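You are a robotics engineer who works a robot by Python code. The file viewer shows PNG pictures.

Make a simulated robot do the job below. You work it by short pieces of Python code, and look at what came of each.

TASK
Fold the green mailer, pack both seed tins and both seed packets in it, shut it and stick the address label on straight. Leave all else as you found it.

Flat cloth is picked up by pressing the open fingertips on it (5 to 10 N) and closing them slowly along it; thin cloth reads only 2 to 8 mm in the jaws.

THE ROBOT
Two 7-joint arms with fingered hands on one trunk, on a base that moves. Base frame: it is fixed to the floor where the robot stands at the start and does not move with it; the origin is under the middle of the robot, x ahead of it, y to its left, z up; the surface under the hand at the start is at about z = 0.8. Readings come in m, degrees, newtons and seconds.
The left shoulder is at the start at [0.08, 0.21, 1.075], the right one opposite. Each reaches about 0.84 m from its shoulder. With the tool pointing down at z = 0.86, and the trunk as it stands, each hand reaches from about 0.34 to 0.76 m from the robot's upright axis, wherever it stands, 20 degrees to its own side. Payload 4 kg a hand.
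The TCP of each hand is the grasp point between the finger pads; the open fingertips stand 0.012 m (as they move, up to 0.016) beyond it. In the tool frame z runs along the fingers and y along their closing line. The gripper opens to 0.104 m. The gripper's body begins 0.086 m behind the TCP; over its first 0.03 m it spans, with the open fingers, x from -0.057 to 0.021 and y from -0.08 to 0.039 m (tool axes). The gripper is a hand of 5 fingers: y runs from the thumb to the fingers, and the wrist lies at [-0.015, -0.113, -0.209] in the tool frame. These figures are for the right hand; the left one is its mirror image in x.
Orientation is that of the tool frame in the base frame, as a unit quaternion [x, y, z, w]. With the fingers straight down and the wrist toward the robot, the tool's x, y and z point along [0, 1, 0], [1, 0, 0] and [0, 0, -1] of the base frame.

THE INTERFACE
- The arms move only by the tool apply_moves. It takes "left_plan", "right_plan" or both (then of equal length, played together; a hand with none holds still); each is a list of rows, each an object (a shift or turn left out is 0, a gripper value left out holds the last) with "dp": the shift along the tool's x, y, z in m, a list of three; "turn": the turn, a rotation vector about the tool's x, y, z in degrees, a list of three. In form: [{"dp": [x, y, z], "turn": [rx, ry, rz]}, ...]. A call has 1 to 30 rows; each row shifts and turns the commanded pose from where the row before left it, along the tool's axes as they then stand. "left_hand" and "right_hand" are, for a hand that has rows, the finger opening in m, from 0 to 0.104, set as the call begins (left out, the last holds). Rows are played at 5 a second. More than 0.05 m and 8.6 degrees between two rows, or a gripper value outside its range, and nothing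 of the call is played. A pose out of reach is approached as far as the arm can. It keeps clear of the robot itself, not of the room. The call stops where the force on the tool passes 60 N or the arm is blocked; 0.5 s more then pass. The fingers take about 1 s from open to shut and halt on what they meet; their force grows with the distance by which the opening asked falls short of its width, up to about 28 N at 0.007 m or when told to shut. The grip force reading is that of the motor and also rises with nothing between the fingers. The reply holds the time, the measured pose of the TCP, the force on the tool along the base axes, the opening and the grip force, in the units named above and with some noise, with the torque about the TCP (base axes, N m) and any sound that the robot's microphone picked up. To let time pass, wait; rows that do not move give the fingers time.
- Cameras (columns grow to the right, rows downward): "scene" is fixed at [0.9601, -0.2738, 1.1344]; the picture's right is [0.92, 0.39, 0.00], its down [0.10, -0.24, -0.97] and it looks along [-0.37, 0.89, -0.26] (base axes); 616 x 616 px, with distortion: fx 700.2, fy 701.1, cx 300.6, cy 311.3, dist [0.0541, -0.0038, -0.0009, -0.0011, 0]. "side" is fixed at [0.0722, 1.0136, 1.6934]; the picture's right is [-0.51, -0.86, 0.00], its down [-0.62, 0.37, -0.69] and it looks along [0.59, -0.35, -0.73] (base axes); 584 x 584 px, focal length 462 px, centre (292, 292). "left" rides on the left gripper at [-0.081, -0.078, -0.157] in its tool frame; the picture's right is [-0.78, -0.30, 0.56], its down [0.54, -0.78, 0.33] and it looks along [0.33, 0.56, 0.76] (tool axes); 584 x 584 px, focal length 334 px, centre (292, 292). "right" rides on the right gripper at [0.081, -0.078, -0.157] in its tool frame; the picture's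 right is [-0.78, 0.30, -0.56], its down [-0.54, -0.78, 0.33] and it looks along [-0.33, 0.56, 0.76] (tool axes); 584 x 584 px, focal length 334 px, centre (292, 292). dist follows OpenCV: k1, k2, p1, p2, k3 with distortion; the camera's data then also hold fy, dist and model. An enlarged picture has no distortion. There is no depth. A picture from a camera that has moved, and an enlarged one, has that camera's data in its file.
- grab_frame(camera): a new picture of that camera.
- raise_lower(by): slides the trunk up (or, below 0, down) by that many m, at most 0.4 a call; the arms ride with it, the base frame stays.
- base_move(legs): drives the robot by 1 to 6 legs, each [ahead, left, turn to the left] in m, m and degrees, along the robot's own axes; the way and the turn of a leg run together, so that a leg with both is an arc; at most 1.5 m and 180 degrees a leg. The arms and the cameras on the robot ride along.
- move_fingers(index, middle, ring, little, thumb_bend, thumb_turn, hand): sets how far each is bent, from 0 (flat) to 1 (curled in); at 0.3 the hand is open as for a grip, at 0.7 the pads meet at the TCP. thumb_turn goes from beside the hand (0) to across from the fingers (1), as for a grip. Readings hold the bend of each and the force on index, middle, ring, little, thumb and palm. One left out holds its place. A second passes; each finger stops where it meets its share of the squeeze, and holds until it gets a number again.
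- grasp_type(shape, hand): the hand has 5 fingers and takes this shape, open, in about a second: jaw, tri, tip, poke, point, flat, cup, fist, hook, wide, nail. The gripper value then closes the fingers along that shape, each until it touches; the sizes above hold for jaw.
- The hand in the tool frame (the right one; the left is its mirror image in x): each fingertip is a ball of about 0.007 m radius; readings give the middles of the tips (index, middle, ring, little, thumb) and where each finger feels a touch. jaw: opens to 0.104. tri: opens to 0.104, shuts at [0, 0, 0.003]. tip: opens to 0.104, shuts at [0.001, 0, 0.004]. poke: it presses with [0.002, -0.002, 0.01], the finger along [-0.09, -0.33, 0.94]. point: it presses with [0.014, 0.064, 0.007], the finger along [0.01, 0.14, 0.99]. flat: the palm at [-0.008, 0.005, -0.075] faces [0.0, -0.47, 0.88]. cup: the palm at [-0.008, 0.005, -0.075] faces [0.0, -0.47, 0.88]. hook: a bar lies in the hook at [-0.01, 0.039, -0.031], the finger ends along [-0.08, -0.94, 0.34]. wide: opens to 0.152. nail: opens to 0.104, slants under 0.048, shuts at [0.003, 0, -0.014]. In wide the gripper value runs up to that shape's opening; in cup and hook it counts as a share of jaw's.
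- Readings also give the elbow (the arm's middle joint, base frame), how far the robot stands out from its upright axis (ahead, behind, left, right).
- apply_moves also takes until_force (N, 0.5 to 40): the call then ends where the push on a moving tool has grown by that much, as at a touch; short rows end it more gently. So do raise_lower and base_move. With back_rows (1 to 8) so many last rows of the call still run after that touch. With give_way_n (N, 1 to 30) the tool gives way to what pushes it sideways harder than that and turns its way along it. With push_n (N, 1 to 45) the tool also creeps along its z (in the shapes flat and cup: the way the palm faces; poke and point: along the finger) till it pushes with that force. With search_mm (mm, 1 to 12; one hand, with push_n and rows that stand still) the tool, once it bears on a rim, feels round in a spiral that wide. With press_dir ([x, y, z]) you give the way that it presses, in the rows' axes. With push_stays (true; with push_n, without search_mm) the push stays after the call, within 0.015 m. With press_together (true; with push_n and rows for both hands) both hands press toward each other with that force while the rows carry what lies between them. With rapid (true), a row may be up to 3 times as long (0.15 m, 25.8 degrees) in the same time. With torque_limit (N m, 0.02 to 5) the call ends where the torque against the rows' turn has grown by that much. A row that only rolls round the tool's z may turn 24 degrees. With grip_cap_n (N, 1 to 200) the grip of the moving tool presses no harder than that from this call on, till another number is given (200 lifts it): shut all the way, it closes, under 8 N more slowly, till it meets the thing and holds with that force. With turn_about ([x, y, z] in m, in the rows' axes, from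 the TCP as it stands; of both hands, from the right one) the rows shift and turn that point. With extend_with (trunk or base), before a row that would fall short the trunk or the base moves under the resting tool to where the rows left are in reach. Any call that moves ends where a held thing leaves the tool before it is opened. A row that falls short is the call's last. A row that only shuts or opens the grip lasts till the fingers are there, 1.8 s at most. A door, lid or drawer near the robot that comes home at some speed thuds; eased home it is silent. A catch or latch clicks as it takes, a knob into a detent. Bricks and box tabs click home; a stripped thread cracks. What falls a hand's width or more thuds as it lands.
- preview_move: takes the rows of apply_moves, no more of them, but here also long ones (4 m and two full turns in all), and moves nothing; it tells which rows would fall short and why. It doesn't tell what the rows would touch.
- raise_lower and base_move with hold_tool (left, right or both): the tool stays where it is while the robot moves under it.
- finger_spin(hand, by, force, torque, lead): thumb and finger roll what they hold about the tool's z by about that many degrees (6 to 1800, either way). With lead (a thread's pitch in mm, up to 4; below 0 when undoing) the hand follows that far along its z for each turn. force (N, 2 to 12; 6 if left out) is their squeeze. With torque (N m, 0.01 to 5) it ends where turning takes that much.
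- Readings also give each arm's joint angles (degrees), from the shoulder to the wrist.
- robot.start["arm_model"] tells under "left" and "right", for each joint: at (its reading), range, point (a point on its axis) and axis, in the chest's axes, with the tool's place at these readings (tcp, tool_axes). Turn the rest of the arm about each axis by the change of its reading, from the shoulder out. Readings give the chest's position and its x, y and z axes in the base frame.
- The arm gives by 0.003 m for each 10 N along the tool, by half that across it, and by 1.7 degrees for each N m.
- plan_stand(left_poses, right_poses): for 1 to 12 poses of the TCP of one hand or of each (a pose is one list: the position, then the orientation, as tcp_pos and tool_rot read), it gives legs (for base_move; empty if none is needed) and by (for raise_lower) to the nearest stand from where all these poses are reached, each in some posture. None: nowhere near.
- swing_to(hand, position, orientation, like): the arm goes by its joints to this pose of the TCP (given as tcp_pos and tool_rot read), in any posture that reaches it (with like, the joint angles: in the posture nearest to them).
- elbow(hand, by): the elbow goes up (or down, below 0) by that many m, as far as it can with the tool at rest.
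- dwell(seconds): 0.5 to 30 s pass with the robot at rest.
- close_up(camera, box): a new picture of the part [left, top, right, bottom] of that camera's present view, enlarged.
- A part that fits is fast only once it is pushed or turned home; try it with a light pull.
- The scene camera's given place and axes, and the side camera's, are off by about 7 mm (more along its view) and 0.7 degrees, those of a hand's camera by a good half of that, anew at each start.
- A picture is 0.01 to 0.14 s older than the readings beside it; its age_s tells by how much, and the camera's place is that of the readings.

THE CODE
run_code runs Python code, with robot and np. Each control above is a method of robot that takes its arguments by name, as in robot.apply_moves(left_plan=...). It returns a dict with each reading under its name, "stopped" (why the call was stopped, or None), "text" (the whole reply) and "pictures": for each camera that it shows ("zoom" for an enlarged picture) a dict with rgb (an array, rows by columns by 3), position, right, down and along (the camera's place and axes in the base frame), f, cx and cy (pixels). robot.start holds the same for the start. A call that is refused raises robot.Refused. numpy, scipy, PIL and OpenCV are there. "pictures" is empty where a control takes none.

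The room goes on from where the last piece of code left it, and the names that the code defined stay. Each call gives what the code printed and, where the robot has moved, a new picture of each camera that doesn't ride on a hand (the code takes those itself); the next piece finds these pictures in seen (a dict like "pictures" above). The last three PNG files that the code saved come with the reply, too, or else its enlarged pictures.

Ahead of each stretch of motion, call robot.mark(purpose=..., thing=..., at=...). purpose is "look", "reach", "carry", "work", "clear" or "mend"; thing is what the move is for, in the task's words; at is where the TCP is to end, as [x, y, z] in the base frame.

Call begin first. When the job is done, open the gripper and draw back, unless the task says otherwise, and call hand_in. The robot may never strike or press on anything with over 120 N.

Request:
begin()

```text
The code runs in /workdir/runs/start0.
time: 0.0
left_tcp_pos: [0.3504, 0.4589, 1.0409]
left_tool_rot: [0.707, 0.707, -0.001, -0.001]
left_contact_force: [0.0, -0.1, 0.6]
left_wrist_torque: [0.01, 0.0, 0.03]
left_width: 0.1037
left_gripper_force: 0.1
left_shape: jaw
left_bend: [0.3, 0.3, 0.3, 0.3, 0.3, 0.97]
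left_finger forces: [0.0, 0.1, 0.1, 0.1, 0.0, 0.0]
left_fingertips: [[-0.0063, 0.0582, 0.0025], [0.011, 0.0589, 0.0038], [0.0279, 0.0601, -0.0007], [0.0426, 0.0573, -0.0191], [0.0004, -0.0593, 0.0024]]
left_joint angles: [84.3, 75.7, -28.1, 101.1, 78.7, -115.3, 1.1]
left_elbow: [0.0992, 0.4947, 0.9832]
right_tcp_pos: [0.5593, 0.0995, 1.0534]
right_tool_rot: [0.707, 0.707, 0.0, 0.0]
right_contact_force: [0.0, -0.6, -0.4]
right_wrist_torque: [0.01, -0.01, -0.02]
right_width: 0.1034
right_gripper_force: 0.1
right_shape: jaw
right_bend: [0.3, 0.3, 0.3, 0.3, 0.3, 0.97]
right_finger forces: [0.0, 0.0, 0.0, 0.0, 0.0, 0.0]
right_fingertips: [[0.0065, 0.0585, 0.0026], [-0.0109, 0.0593, 0.0041], [-0.0276, 0.0592, 0.0005], [-0.0431, 0.0567, -0.0191], [-0.0007, -0.0586, 0.0025]]
right_joint angles: [-27.5, 84.7, -21.5, 59.0, 1.0, -111.7, 36.3]
right_elbow: [0.3437, -0.0815, 1.0291]
trunk travel left (down, up): [-0.45, 0.39]
robot x, y, heading: [-0.0017, 0.0005, -0.2]
stands out: [0.635, 0.27, 0.558, 0.295]
chest position: [0.0022, 0.0026, 1.0749]
chest axes: [[1.0, 0.0, -0.0023], [0.0, 1.0, -0.0019], [0.0023, 0.0019, 1.0]]
at 0 s; pictures: scene, side
```

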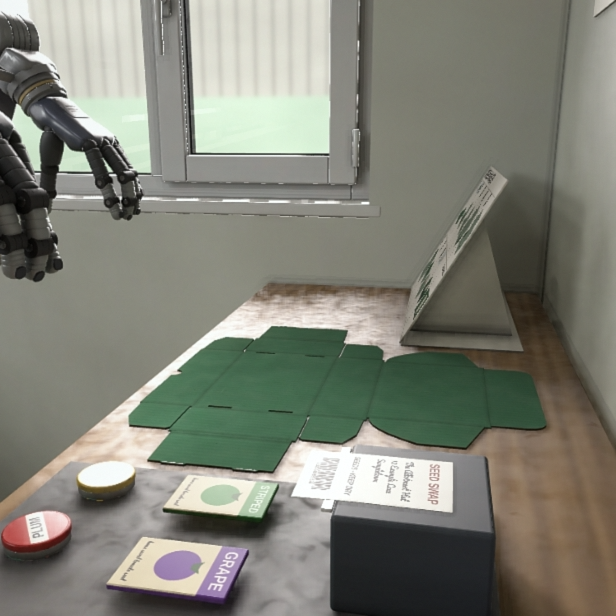

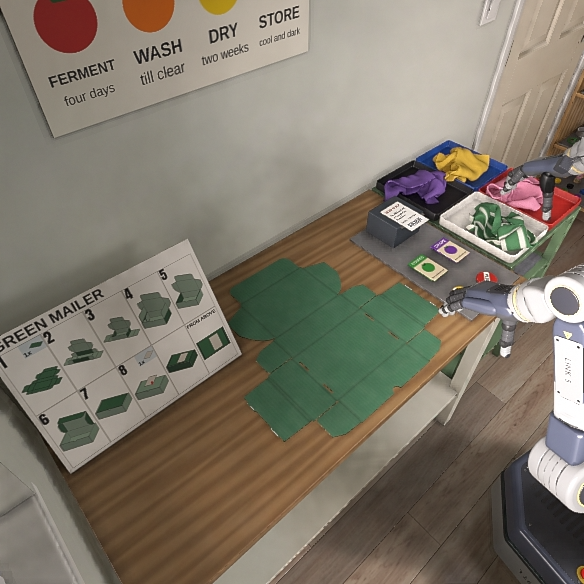

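```python
from PIL import Image
import cv2
def save(p,name):
    Image.fromarray(np.asarray(p['rgb'] if isinstance(p,dict) else p).astype(np.uint8)).save(name)
print(robot.start.keys())
for k,v in robot.start['pictures'].items():
    print(k,{a:b for a,b in v.items() if a!='rgb'})
print(robot.start['arm_model'])
r=robot.close_up(camera='side',box=[0,230,250,480]); save(r['pictures']['zoom'],'a.png')
print({a:b for a,b in r['pictures']['zoom'].items() if a!='rgb'}, r['pictures']['zoom']['rgb'].shape)
r=robot.close_up(camera='side',box=[220,230,450,460]); save(r['pictures']['zoom'],'b.png')
r=robot.close_up(camera='side',box=[350,170,510,330]); save(r['pictures']['zoom'],'c.png')
```

```text
dict_keys(['stopped', 'text', 'time', 'left_tcp_pos', 'left_tool_rot', 'left_contact_force', 'left_wrist_torque', 'left_width', 'left_gripper_force', 'left_shape', 'left_bend', 'left_finger forces', 'left_fingertips', 'left_joint angles', 'left_elbow', 'right_tcp_pos', 'right_tool_rot', 'right_contact_force', 'right_wrist_torque', 'right_width', 'right_gripper_force', 'right_shape', 'right_bend', 'right_finger forces', 'right_fingertips', 'right_joint angles', 'right_elbow', 'trunk travel left (down, up)', 'robot x, y, heading', 'stands out', 'chest position', 'chest axes', 'pictures', 'arm_model'])
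scene {'position': array([ 0.9601, -0.2738,  1.1344]), 'right': array([0.9222, 0.3867, 0.    ]), 'down': array([ 0.0992, -0.2367, -0.9665]), 'along': array([-0.3738,  0.8913, -0.2566]), 'f': 700.2, 'cx': 300.6, 'cy': 311.3, 'fy': 701.1, 'dist': array([ 0.0541, -0.0038, -0.0009, -0.0011,  0.    ]), 'model': 'radial', 'age_s': 0.111}
right {'position': array([0.482 , 0.1792, 1.211 ]), 'right': array([ 0.2973, -0.7752,  0.5573]), 'down': array([-0.7763, -0.5361, -0.3316]), 'along': array([ 0.5558, -0.334 , -0.7612]), 'f': 333.8, 'cx': 292.0, 'cy': 292.0, 'age_s': 0.03}
left {'position': array([0.2735, 0.376 , 1.1982]), 'right': array([-0.298 , -0.776 , -0.5559]), 'down': array([-0.7765,  0.5357, -0.3317]), 'along': array([ 0.5552,  0.3328, -0.7622]), 'f': 333.8, 'cx': 292.0, 'cy': 292.0, 'age_s': 0.033}
side {'position': array([0.0722, 1.0136, 1.6934]), 'right': array([-0.5086, -0.861 ,  0.    ]), 'down': array([-0.625 ,  0.3691, -0.6879]), 'along': array([ 0.5923, -0.3498, -0.7259]), 'f': 461.7, 'cx': 292.0, 'cy': 292.0, 'age_s': 0.057}
{'left': {'at': [84.27, 75.66, -28.11, 101.09, 78.69, -115.34, 1.11], 'range': [[-107.0, 107.0], [-66.0, 124.0], [-147.0, 147.0], [2.0, 147.0], [-164.0, 164.0], [-115.0, 115.0], [-172.0, 172.0]], 'point': [[0.0773, 0.2078, 0.0707], [0.0775, 0.2079, 0.0007], [0.0862, 0.2947, -0.0214], [0.0969, 0.4939, -0.0901], [0.1373, 0.4724, -0.0034], [0.2314, 0.4683, 0.1776], [0.2737, 0.4685, 0.1219]], 'axis': [[-0.0023, -0.0019, 1.0], [0.995, -0.0998, 0.0021], [-0.0973, -0.9645, 0.2455], [0.867, -0.2032, -0.4549], [-0.4608, 0.02, -0.8873], [-0.0157, -0.9998, -0.0144], [-0.6048, -0.002, 0.7964]], 'slides': [False, False, False, False, False, False, False], 'tcp': [0.3456, 0.4538, -0.0312], 'tool_axes': [[0.0002, 1.0, 0.0026], [1.0, -0.0002, 0.0037], [0.0037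, 0.0026, -1.0]]}, 'right': {'at': [-27.46, 84.71, -21.53, 59.04, 0.96, -111.69, 36.27], 'range': [[-107.0, 107.0], [-66.0, 124.0], [-147.0, 147.0], [2.0, 147.0], [-164.0, 164.0], [-115.0, 115.0], [-172.0, 172.0]], 'point': [[0.0773, -0.2122, 0.0699], [0.0775, -0.2121, -0.0001], [0.157, -0.1707, -0.0082], [0.3445, -0.0815, -0.0454], [0.3642, -0.0331, 0.0375], [0.4402, 0.0787, 0.1903], [0.4826, 0.0789, 0.1345]], 'axis': [[0.0023, 0.0019, -1.0], [0.4612, -0.8873, -0.0006], [0.8838, 0.4594, -0.0892], [0.4581, -0.8105, 0.365], [0.3729, 0.548, 0.7488], [0.4716, -0.8069, 0.3557], [0.6047, 0.0023, -0.7965]], 'slides': [False, False, False, False, False, False, False], 'tcp': [0.5545, 0.0943, -0.0185], 'tool_axes': [[-0.0005, 1.0, 0.0026], [1.0, 0.0005, 0.0036], [0.0036, 0.0026, -1.0]]}}
{'position': array([0.0722, 1.0136, 1.6934]), 'right': array([-0.5086, -0.861 ,  0.    ]), 'down': array([-0.625 ,  0.3691, -0.6879]), 'along': array([ 0.5923, -0.3498, -0.7259]), 'f': 1078.5, 'cx': 682.1, 'cy': 144.8, 'age_s': 0.057} (584, 584, 3)
at 0 s; pictures: a.png, b.png, c.png
```

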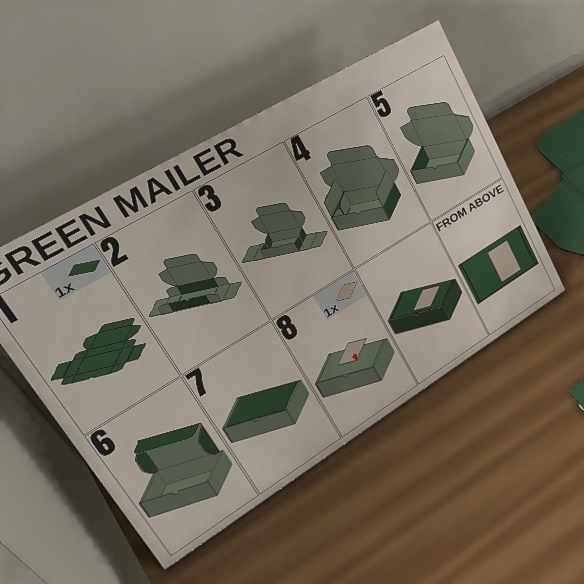

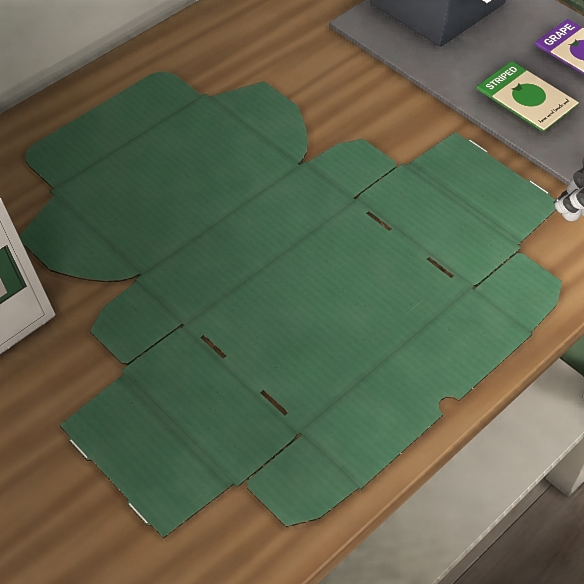

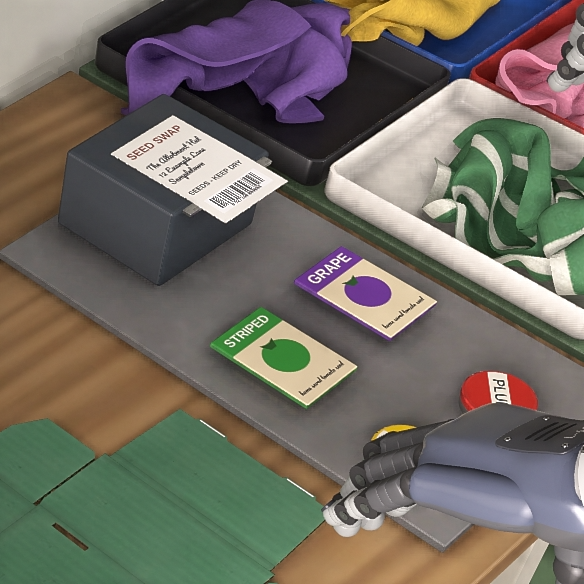

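```python
def zoom(cam,box,name=None):
    r=robot.close_up(camera=cam,box=list(box)); p=r['pictures']['zoom']
    if name: save(p,name)
    return p
ims=[zoom('side',b)['rgb'] for b in ([55,320,115,380],[95,300,155,360],[125,280,185,340],[160,262,220,322])]
save(np.vstack([np.hstack(ims[:2]),np.hstack(ims[2:])]),'a.png')
ims=[zoom('side',b)['rgb'] for b in ([50,400,110,460],[85,375,145,435],[120,345,180,405],[160,315,240,395])]
save(np.vstack([np.hstack(ims[:2]),np.hstack(ims[2:])]),'b.png')
save(np.hstack([robot.start['pictures']['left']['rgb'],robot.start['pictures']['right']['rgb']]),'c.png')
```

```text
at 0 s; pictures: a.png, b.png, c.png
```

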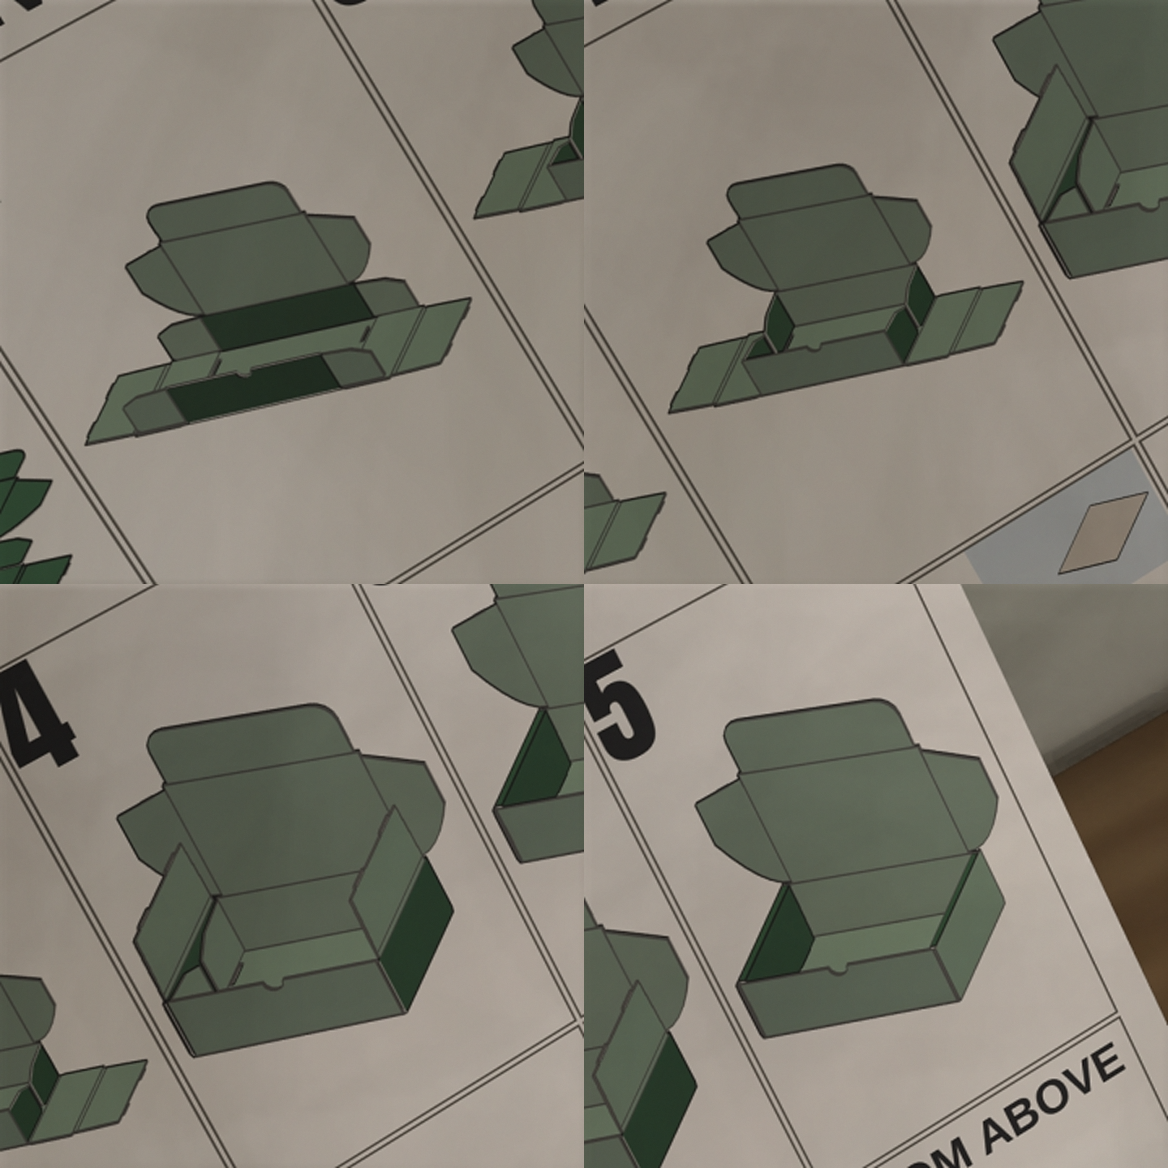

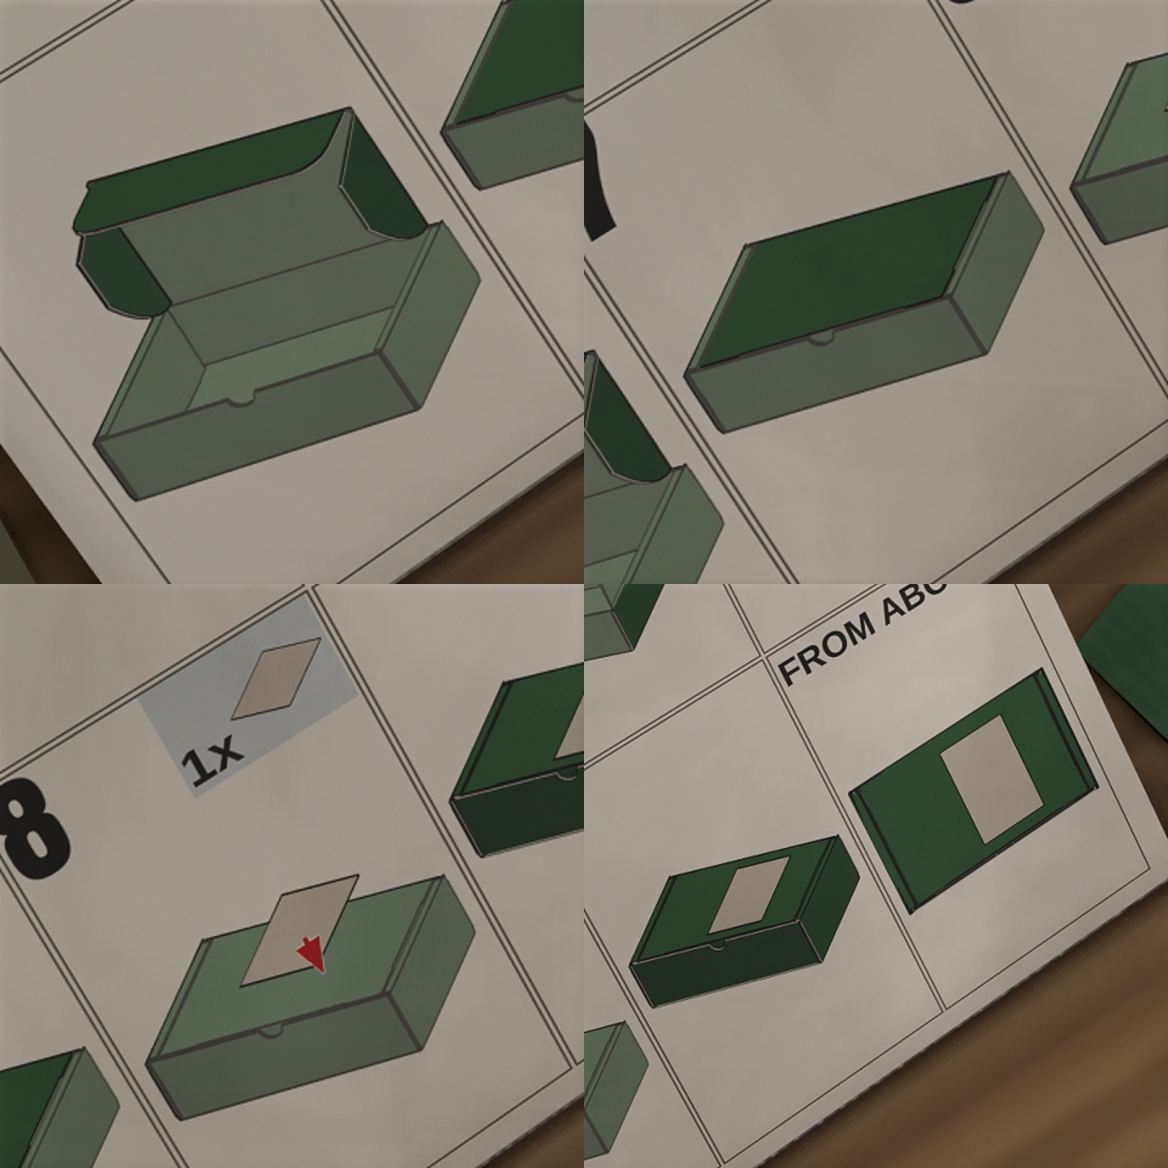

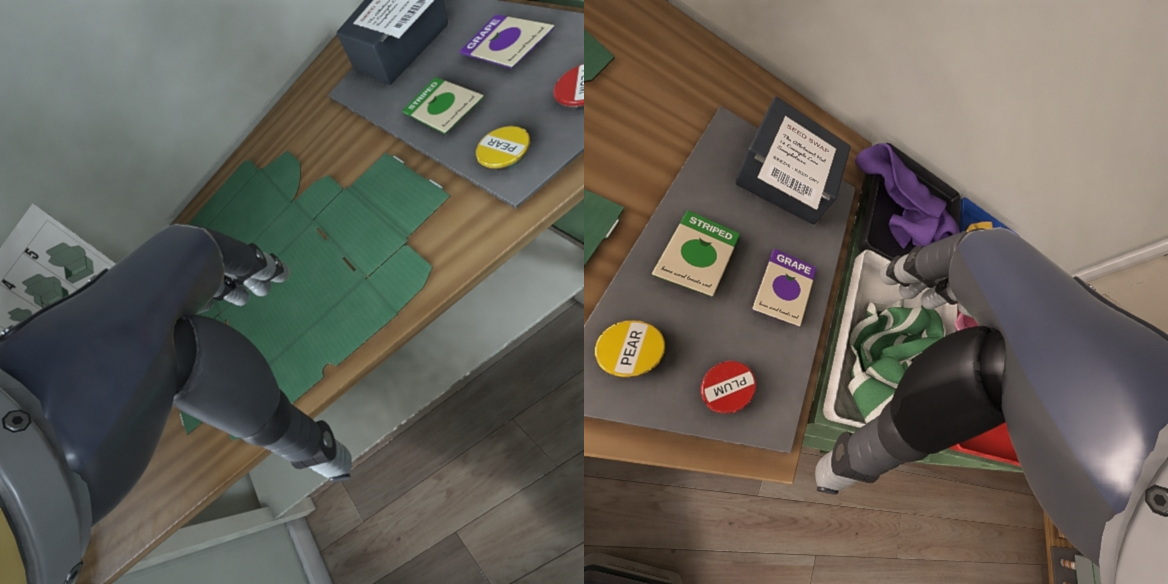

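```python
from scipy.spatial.transform import Rotation as Rot
from scipy.optimize import least_squares
np.set_printoptions(precision=4,suppress=True,linewidth=160)
def proj(c,P):
    P=np.asarray(P,float); d=P-c['position']
    z=d@c['along']; x=(d@c['right'])/z; y=(d@c['down'])/z
    if 'dist' in c and c['dist'] is not None:
        k1,k2,p1,p2,k3=c['dist']; r2=x*x+y*y; s=1+k1*r2+k2*r2*r2+k3*r2**3
        x,y=x*s+2*p1*x*y+p2*(r2+2*x*x), y*s+p1*(r2+2*y*y)+2*p2*x*y
    return np.stack([c['f']*x+c['cx'],c.get('fy',c['f'])*y+c['cy']],-1)
def ray(c,uv):
    x=(uv[0]-c['cx'])/c['f']; y=(uv[1]-c['cy'])/c.get('fy',c['f'])
    if 'dist' in c and c['dist'] is not None:
        x,y=cv2.undistortPoints(np.array([[[x,y]]],float),np.eye(3),np.array(c['dist']))[0,0]
    d=c['along']+x*c['right']+y*c['down']; return d/np.linalg.norm(d)
def onz(c,uv,z):
    d=ray(c,uv); return c['position']+d*(z-c['position'][2])/d[2]
def tri(obs):
    A=np.zeros((3,3));b=np.zeros(3)
    for c,uv in obs:
        d=ray(c,uv);M=np.eye(3)-np.outer(d,d);A+=M;b+=M@c['position']
    P=np.linalg.solve(A,b)
    return P,[float(np.linalg.norm(np.cross(P-c['position'],ray(c,uv)))) for c,uv in obs]
def ortho(c,z,xr,yr,res=0.0007,grid=0.05):
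    # image: up=+x, left=+y
    xs=np.arange(xr[1],xr[0],-res); ys=np.arange(yr[1],yr[0],-res)
    X,Y=np.meshgrid(xs,ys,indexing='ij'); P=np.stack([X,Y,np.full_like(X,z)],-1)
    uv=proj(c,P).astype(np.float32)
    im=cv2.remap(np.ascontiguousarray(c['rgb']).astype(np.uint8),uv[...,0]-0.5,uv[...,1]-0.5,cv2.INTER_CUBIC)
    if grid:
        for x in np.arange(np.ceil(xr[0]/grid)*grid,xr[1],grid):
            i=int(round((xr[1]-x)/res)); cv2.line(im,(0,i),(12,i),(255,255,0),1); cv2.putText(im,'%.2f'%x,(14,i+4),0,0.4,(255,255,0),1)
            for y in np.arange(np.ceil(yr[0]/grid)*grid,yr[1],grid):
                j=int(round((yr[1]-y)/res)); cv2.circle(im,(j,i),1,(255,255,0),-1)
        for y in np.arange(np.ceil(yr[0]/grid)*grid,yr[1],grid):
            j=int(round((yr[1]-y)/res)); cv2.line(im,(j,0),(j,12),(255,255,0),1); cv2.putText(im,'%.2f'%y,(j-14,24),0,0.4,(255,255,0),1)
    return im
S0=robot.start['pictures']
zs=zoom('side',[220,230,450,460])
zsc=zoom('scene',[110,180,570,616+24]) if False else None
save(ortho(zs,0.8,(0.3,0.85),(0.2,0.9)),'a.png')
save(ortho(S0['scene'],0.8,(0.3,0.85),(0.2,0.9)),'b.png')
save(ortho(S0['left'],0.8,(0.3,0.85),(0.2,0.9)),'c.png')
```

```text
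at 0 s; pictures: a.png, b.png, c.png
```

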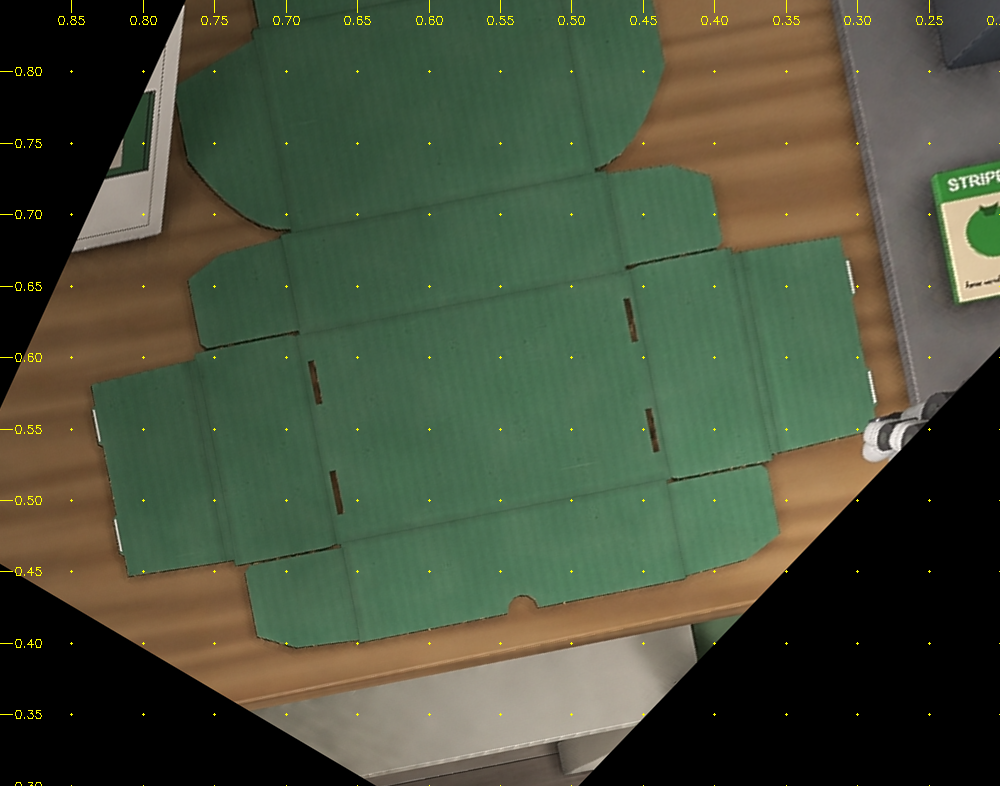

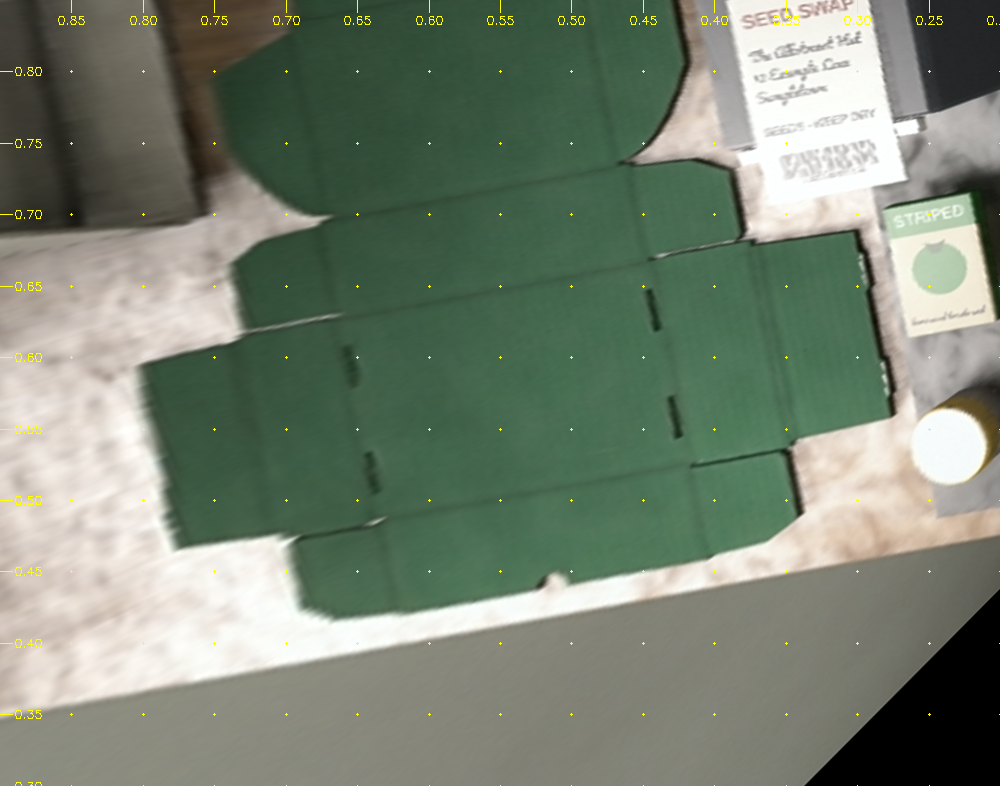

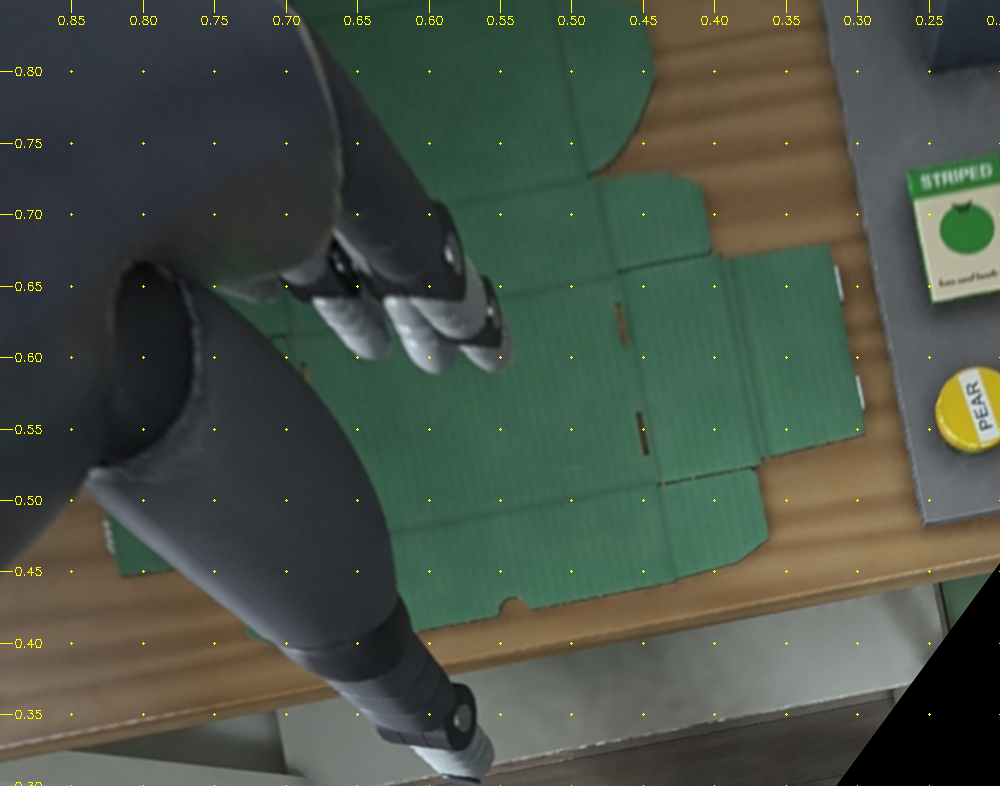

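```python
ims=[zoom('scene',b)['rgb'] for b in ([120,370,230,480],[210,380,320,490],[280,370,390,480],[360,360,470,470])]
save(np.vstack([np.hstack(ims[:2]),np.hstack(ims[2:])]),'a.png')
ims=[zoom('scene',b)['rgb'] for b in ([160,310,270,420],[255,300,365,410],[350,310,460,420],[450,340,560,450])]
save(np.vstack([np.hstack(ims[:2]),np.hstack(ims[2:])]),'b.png')
ims=[zoom('scene',b)['rgb'] for b in ([0,440,150,590],[90,460,246,616],[275,420,405,550],[370,420,520,570])]
save(np.vstack([np.hstack(ims[:2]),np.hstack(ims[2:])]),'c.png')
```

```text
at 0 s; pictures: a.png, b.png, c.png
```

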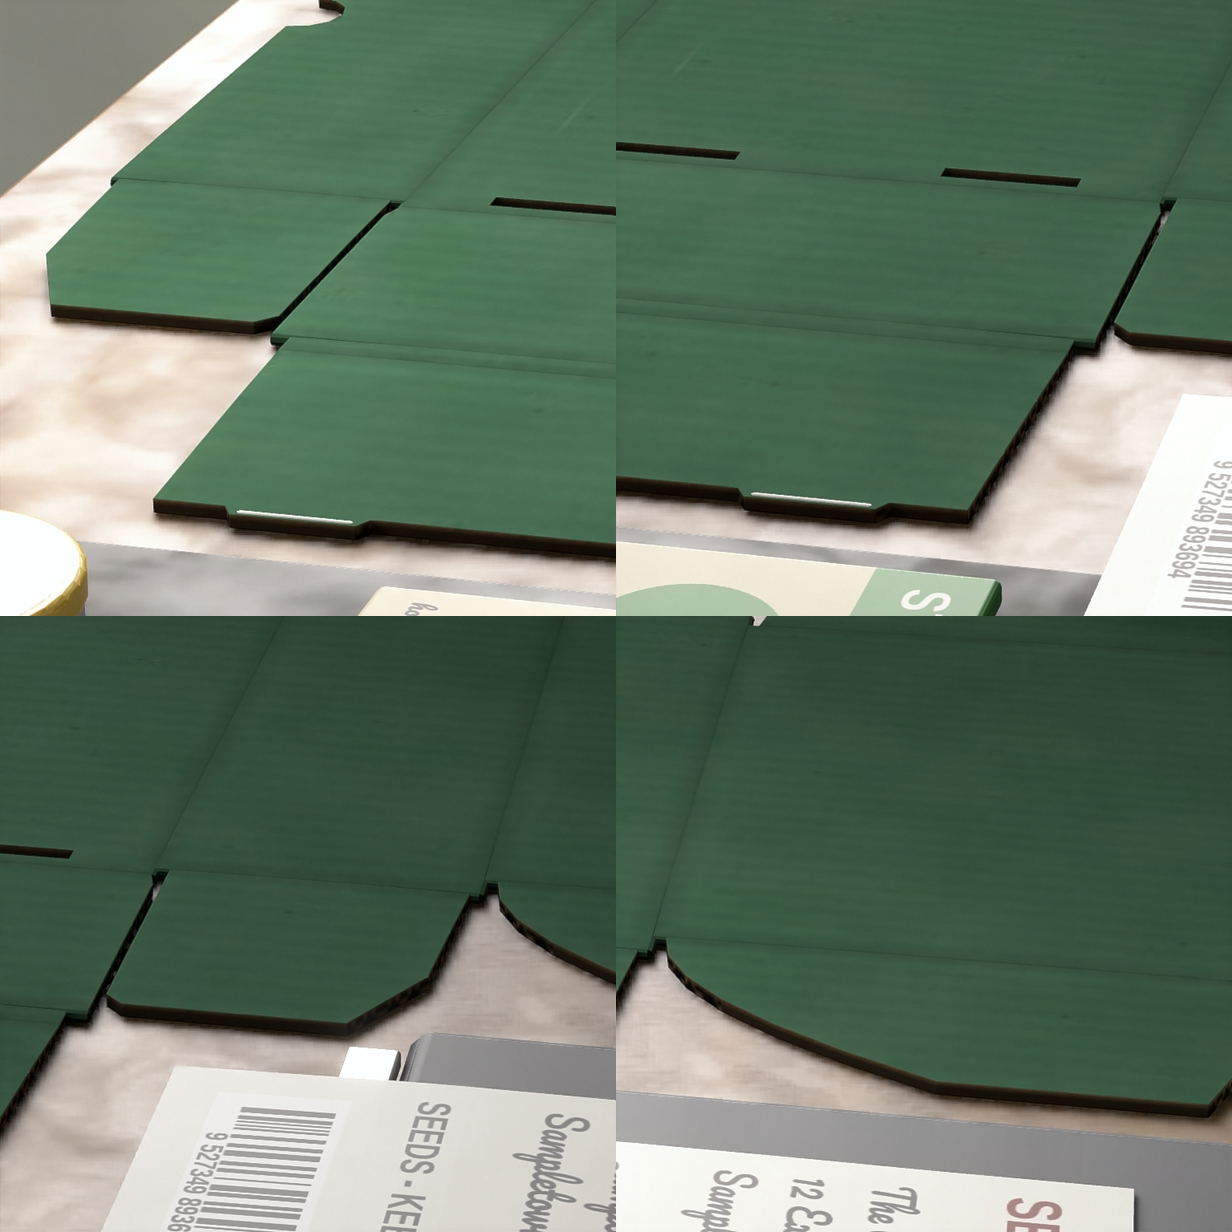

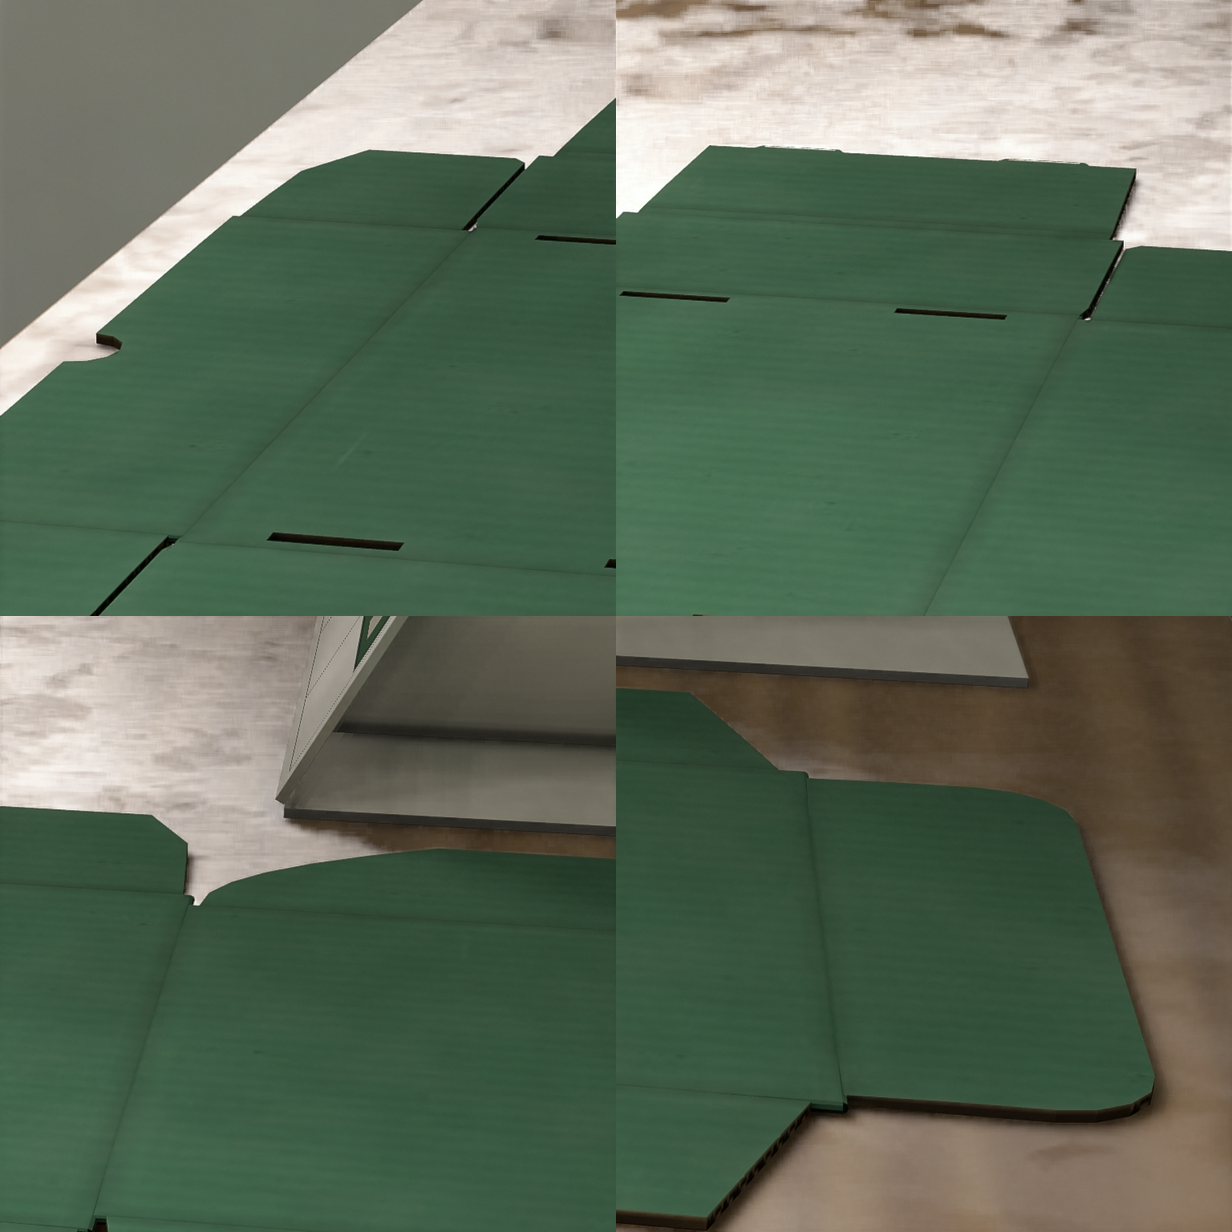

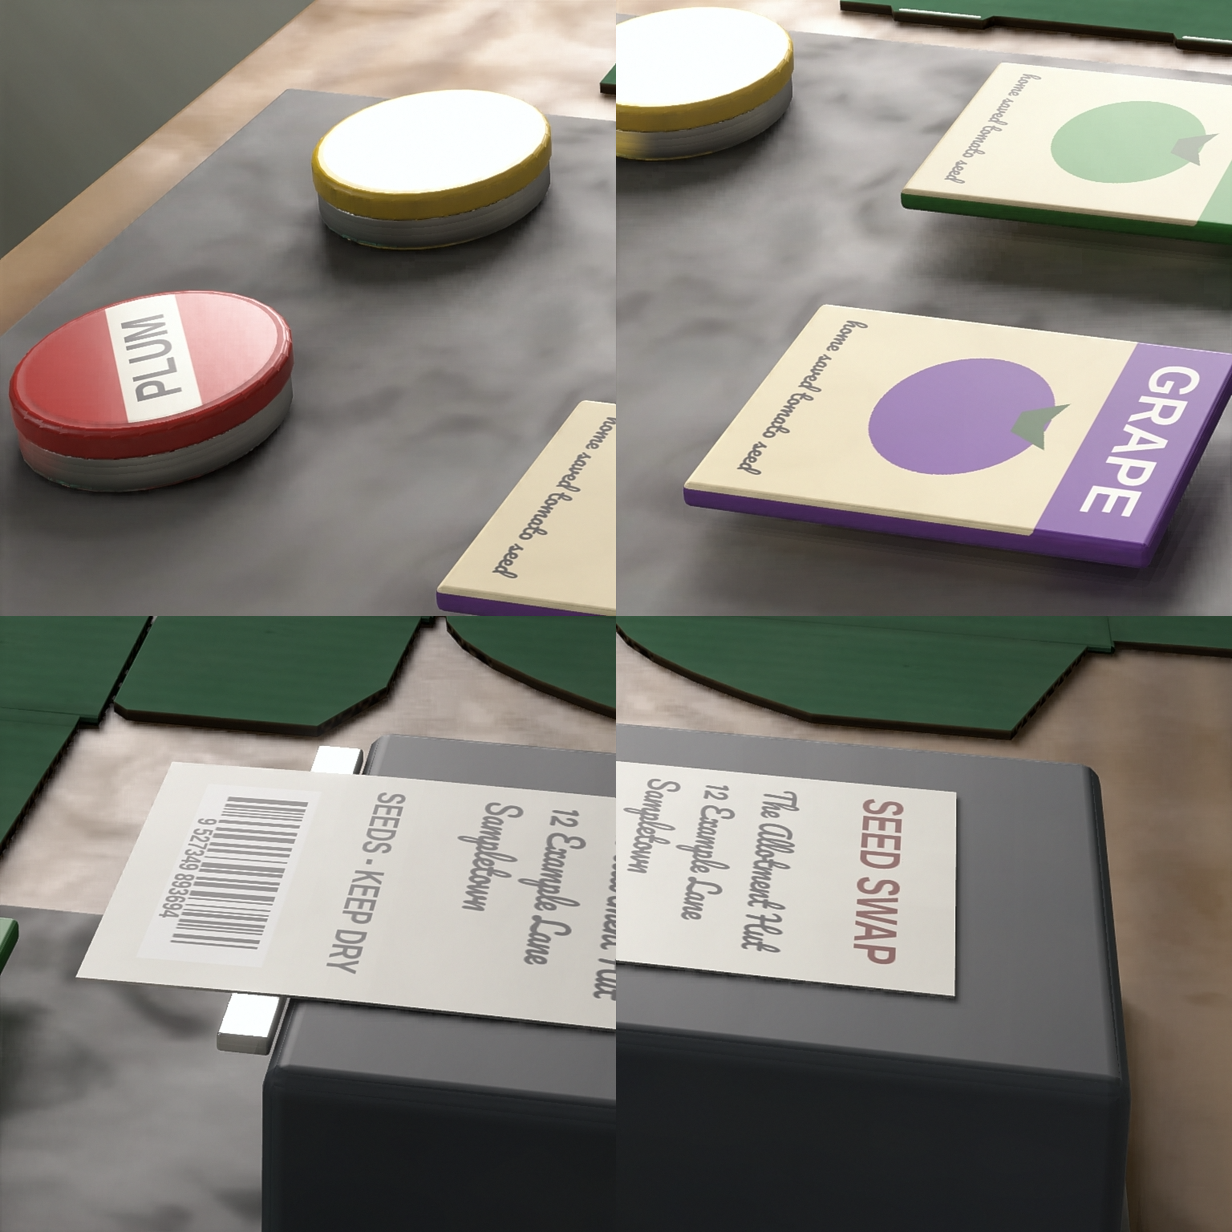

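```python
def hires(cam,box,k=4):
    """mosaic of enlarged pictures as one pinhole camera"""
    l,t,r,b=box; W=584 if cam!='scene' else 616; s=W//k
    tiles=[]
    for y in range(t,b,s-6):
        for x in range(l,r,s-6):
            x0=min(x,W-s); y0=min(y,W-s)
            tiles.append(zoom(cam,[x0,y0,x0+s,y0+s]))
    return tiles
def ortho_t(tiles,z,xr,yr,res=0.0005,frame=None,grid=0.05):
    xs=np.arange(xr[1],xr[0],-res); ys=np.arange(yr[1],yr[0],-res)
    X,Y=np.meshgrid(xs,ys,indexing='ij'); P=np.stack([X,Y,np.full_like(X,z)],-1)
    if frame is not None: P=frame(P)
    out=np.zeros(X.shape+(3,),np.uint8); best=np.full(X.shape,-1.)
    for c in tiles:
        uv=proj(c,P).astype(np.float32); H,W=c['rgb'].shape[:2]
        m=np.minimum(np.minimum(uv[...,0],W-uv[...,0]),np.minimum(uv[...,1],H-uv[...,1]))
        m[((P-c['position'])@c['along'])<=0]=-1
        im=cv2.remap(np.ascontiguousarray(c['rgb']).astype(np.uint8),uv[...,0]-0.5,uv[...,1]-0.5,cv2.INTER_LINEAR)
        k=(m>best)&(m>0.5); out[k]=im[k]; best[k]=m[k]
    im=out
    if grid:
        for x in np.arange(np.ceil(xr[0]/grid)*grid,xr[1],grid):
            i=int(round((xr[1]-x)/res)); cv2.line(im,(0,i),(12,i),(255,255,0),1); cv2.putText(im,'%.2f'%x,(14,i+4),0,0.4,(255,255,0),1)
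            for y in np.arange(np.ceil(yr[0]/grid)*grid,yr[1],grid):
                j=int(round((yr[1]-y)/res)); cv2.circle(im,(j,i),1,(255,255,0),-1)
        for y in np.arange(np.ceil(yr[0]/grid)*grid,yr[1],grid):
            j=int(round((yr[1]-y)/res)); cv2.line(im,(j,0),(j,12),(255,255,0),1); cv2.putText(im,'%.2f'%y,(j-14,24),0,0.4,(255,255,0),1)
    return im
T0={'side':hires('side',[200,170,540,460],5),'scene':hires('scene',[0,290,616,616],4),'left':hires('left',[150,0,584,460],3),'right':hires('right',[0,0,300,500],3)}
print({k:len(v) for k,v in T0.items()})
for k,n in (('side','a'),('scene','b'),('left','c')):
    save(ortho_t(T0[k],0.803,(0.35,1.0),(0.0,0.9),res=0.0006),n+'.png')
```

```text
{'side': 12, 'scene': 15, 'left': 9, 'right': 6}
at 0 s; pictures: a.png, b.png, c.png
```

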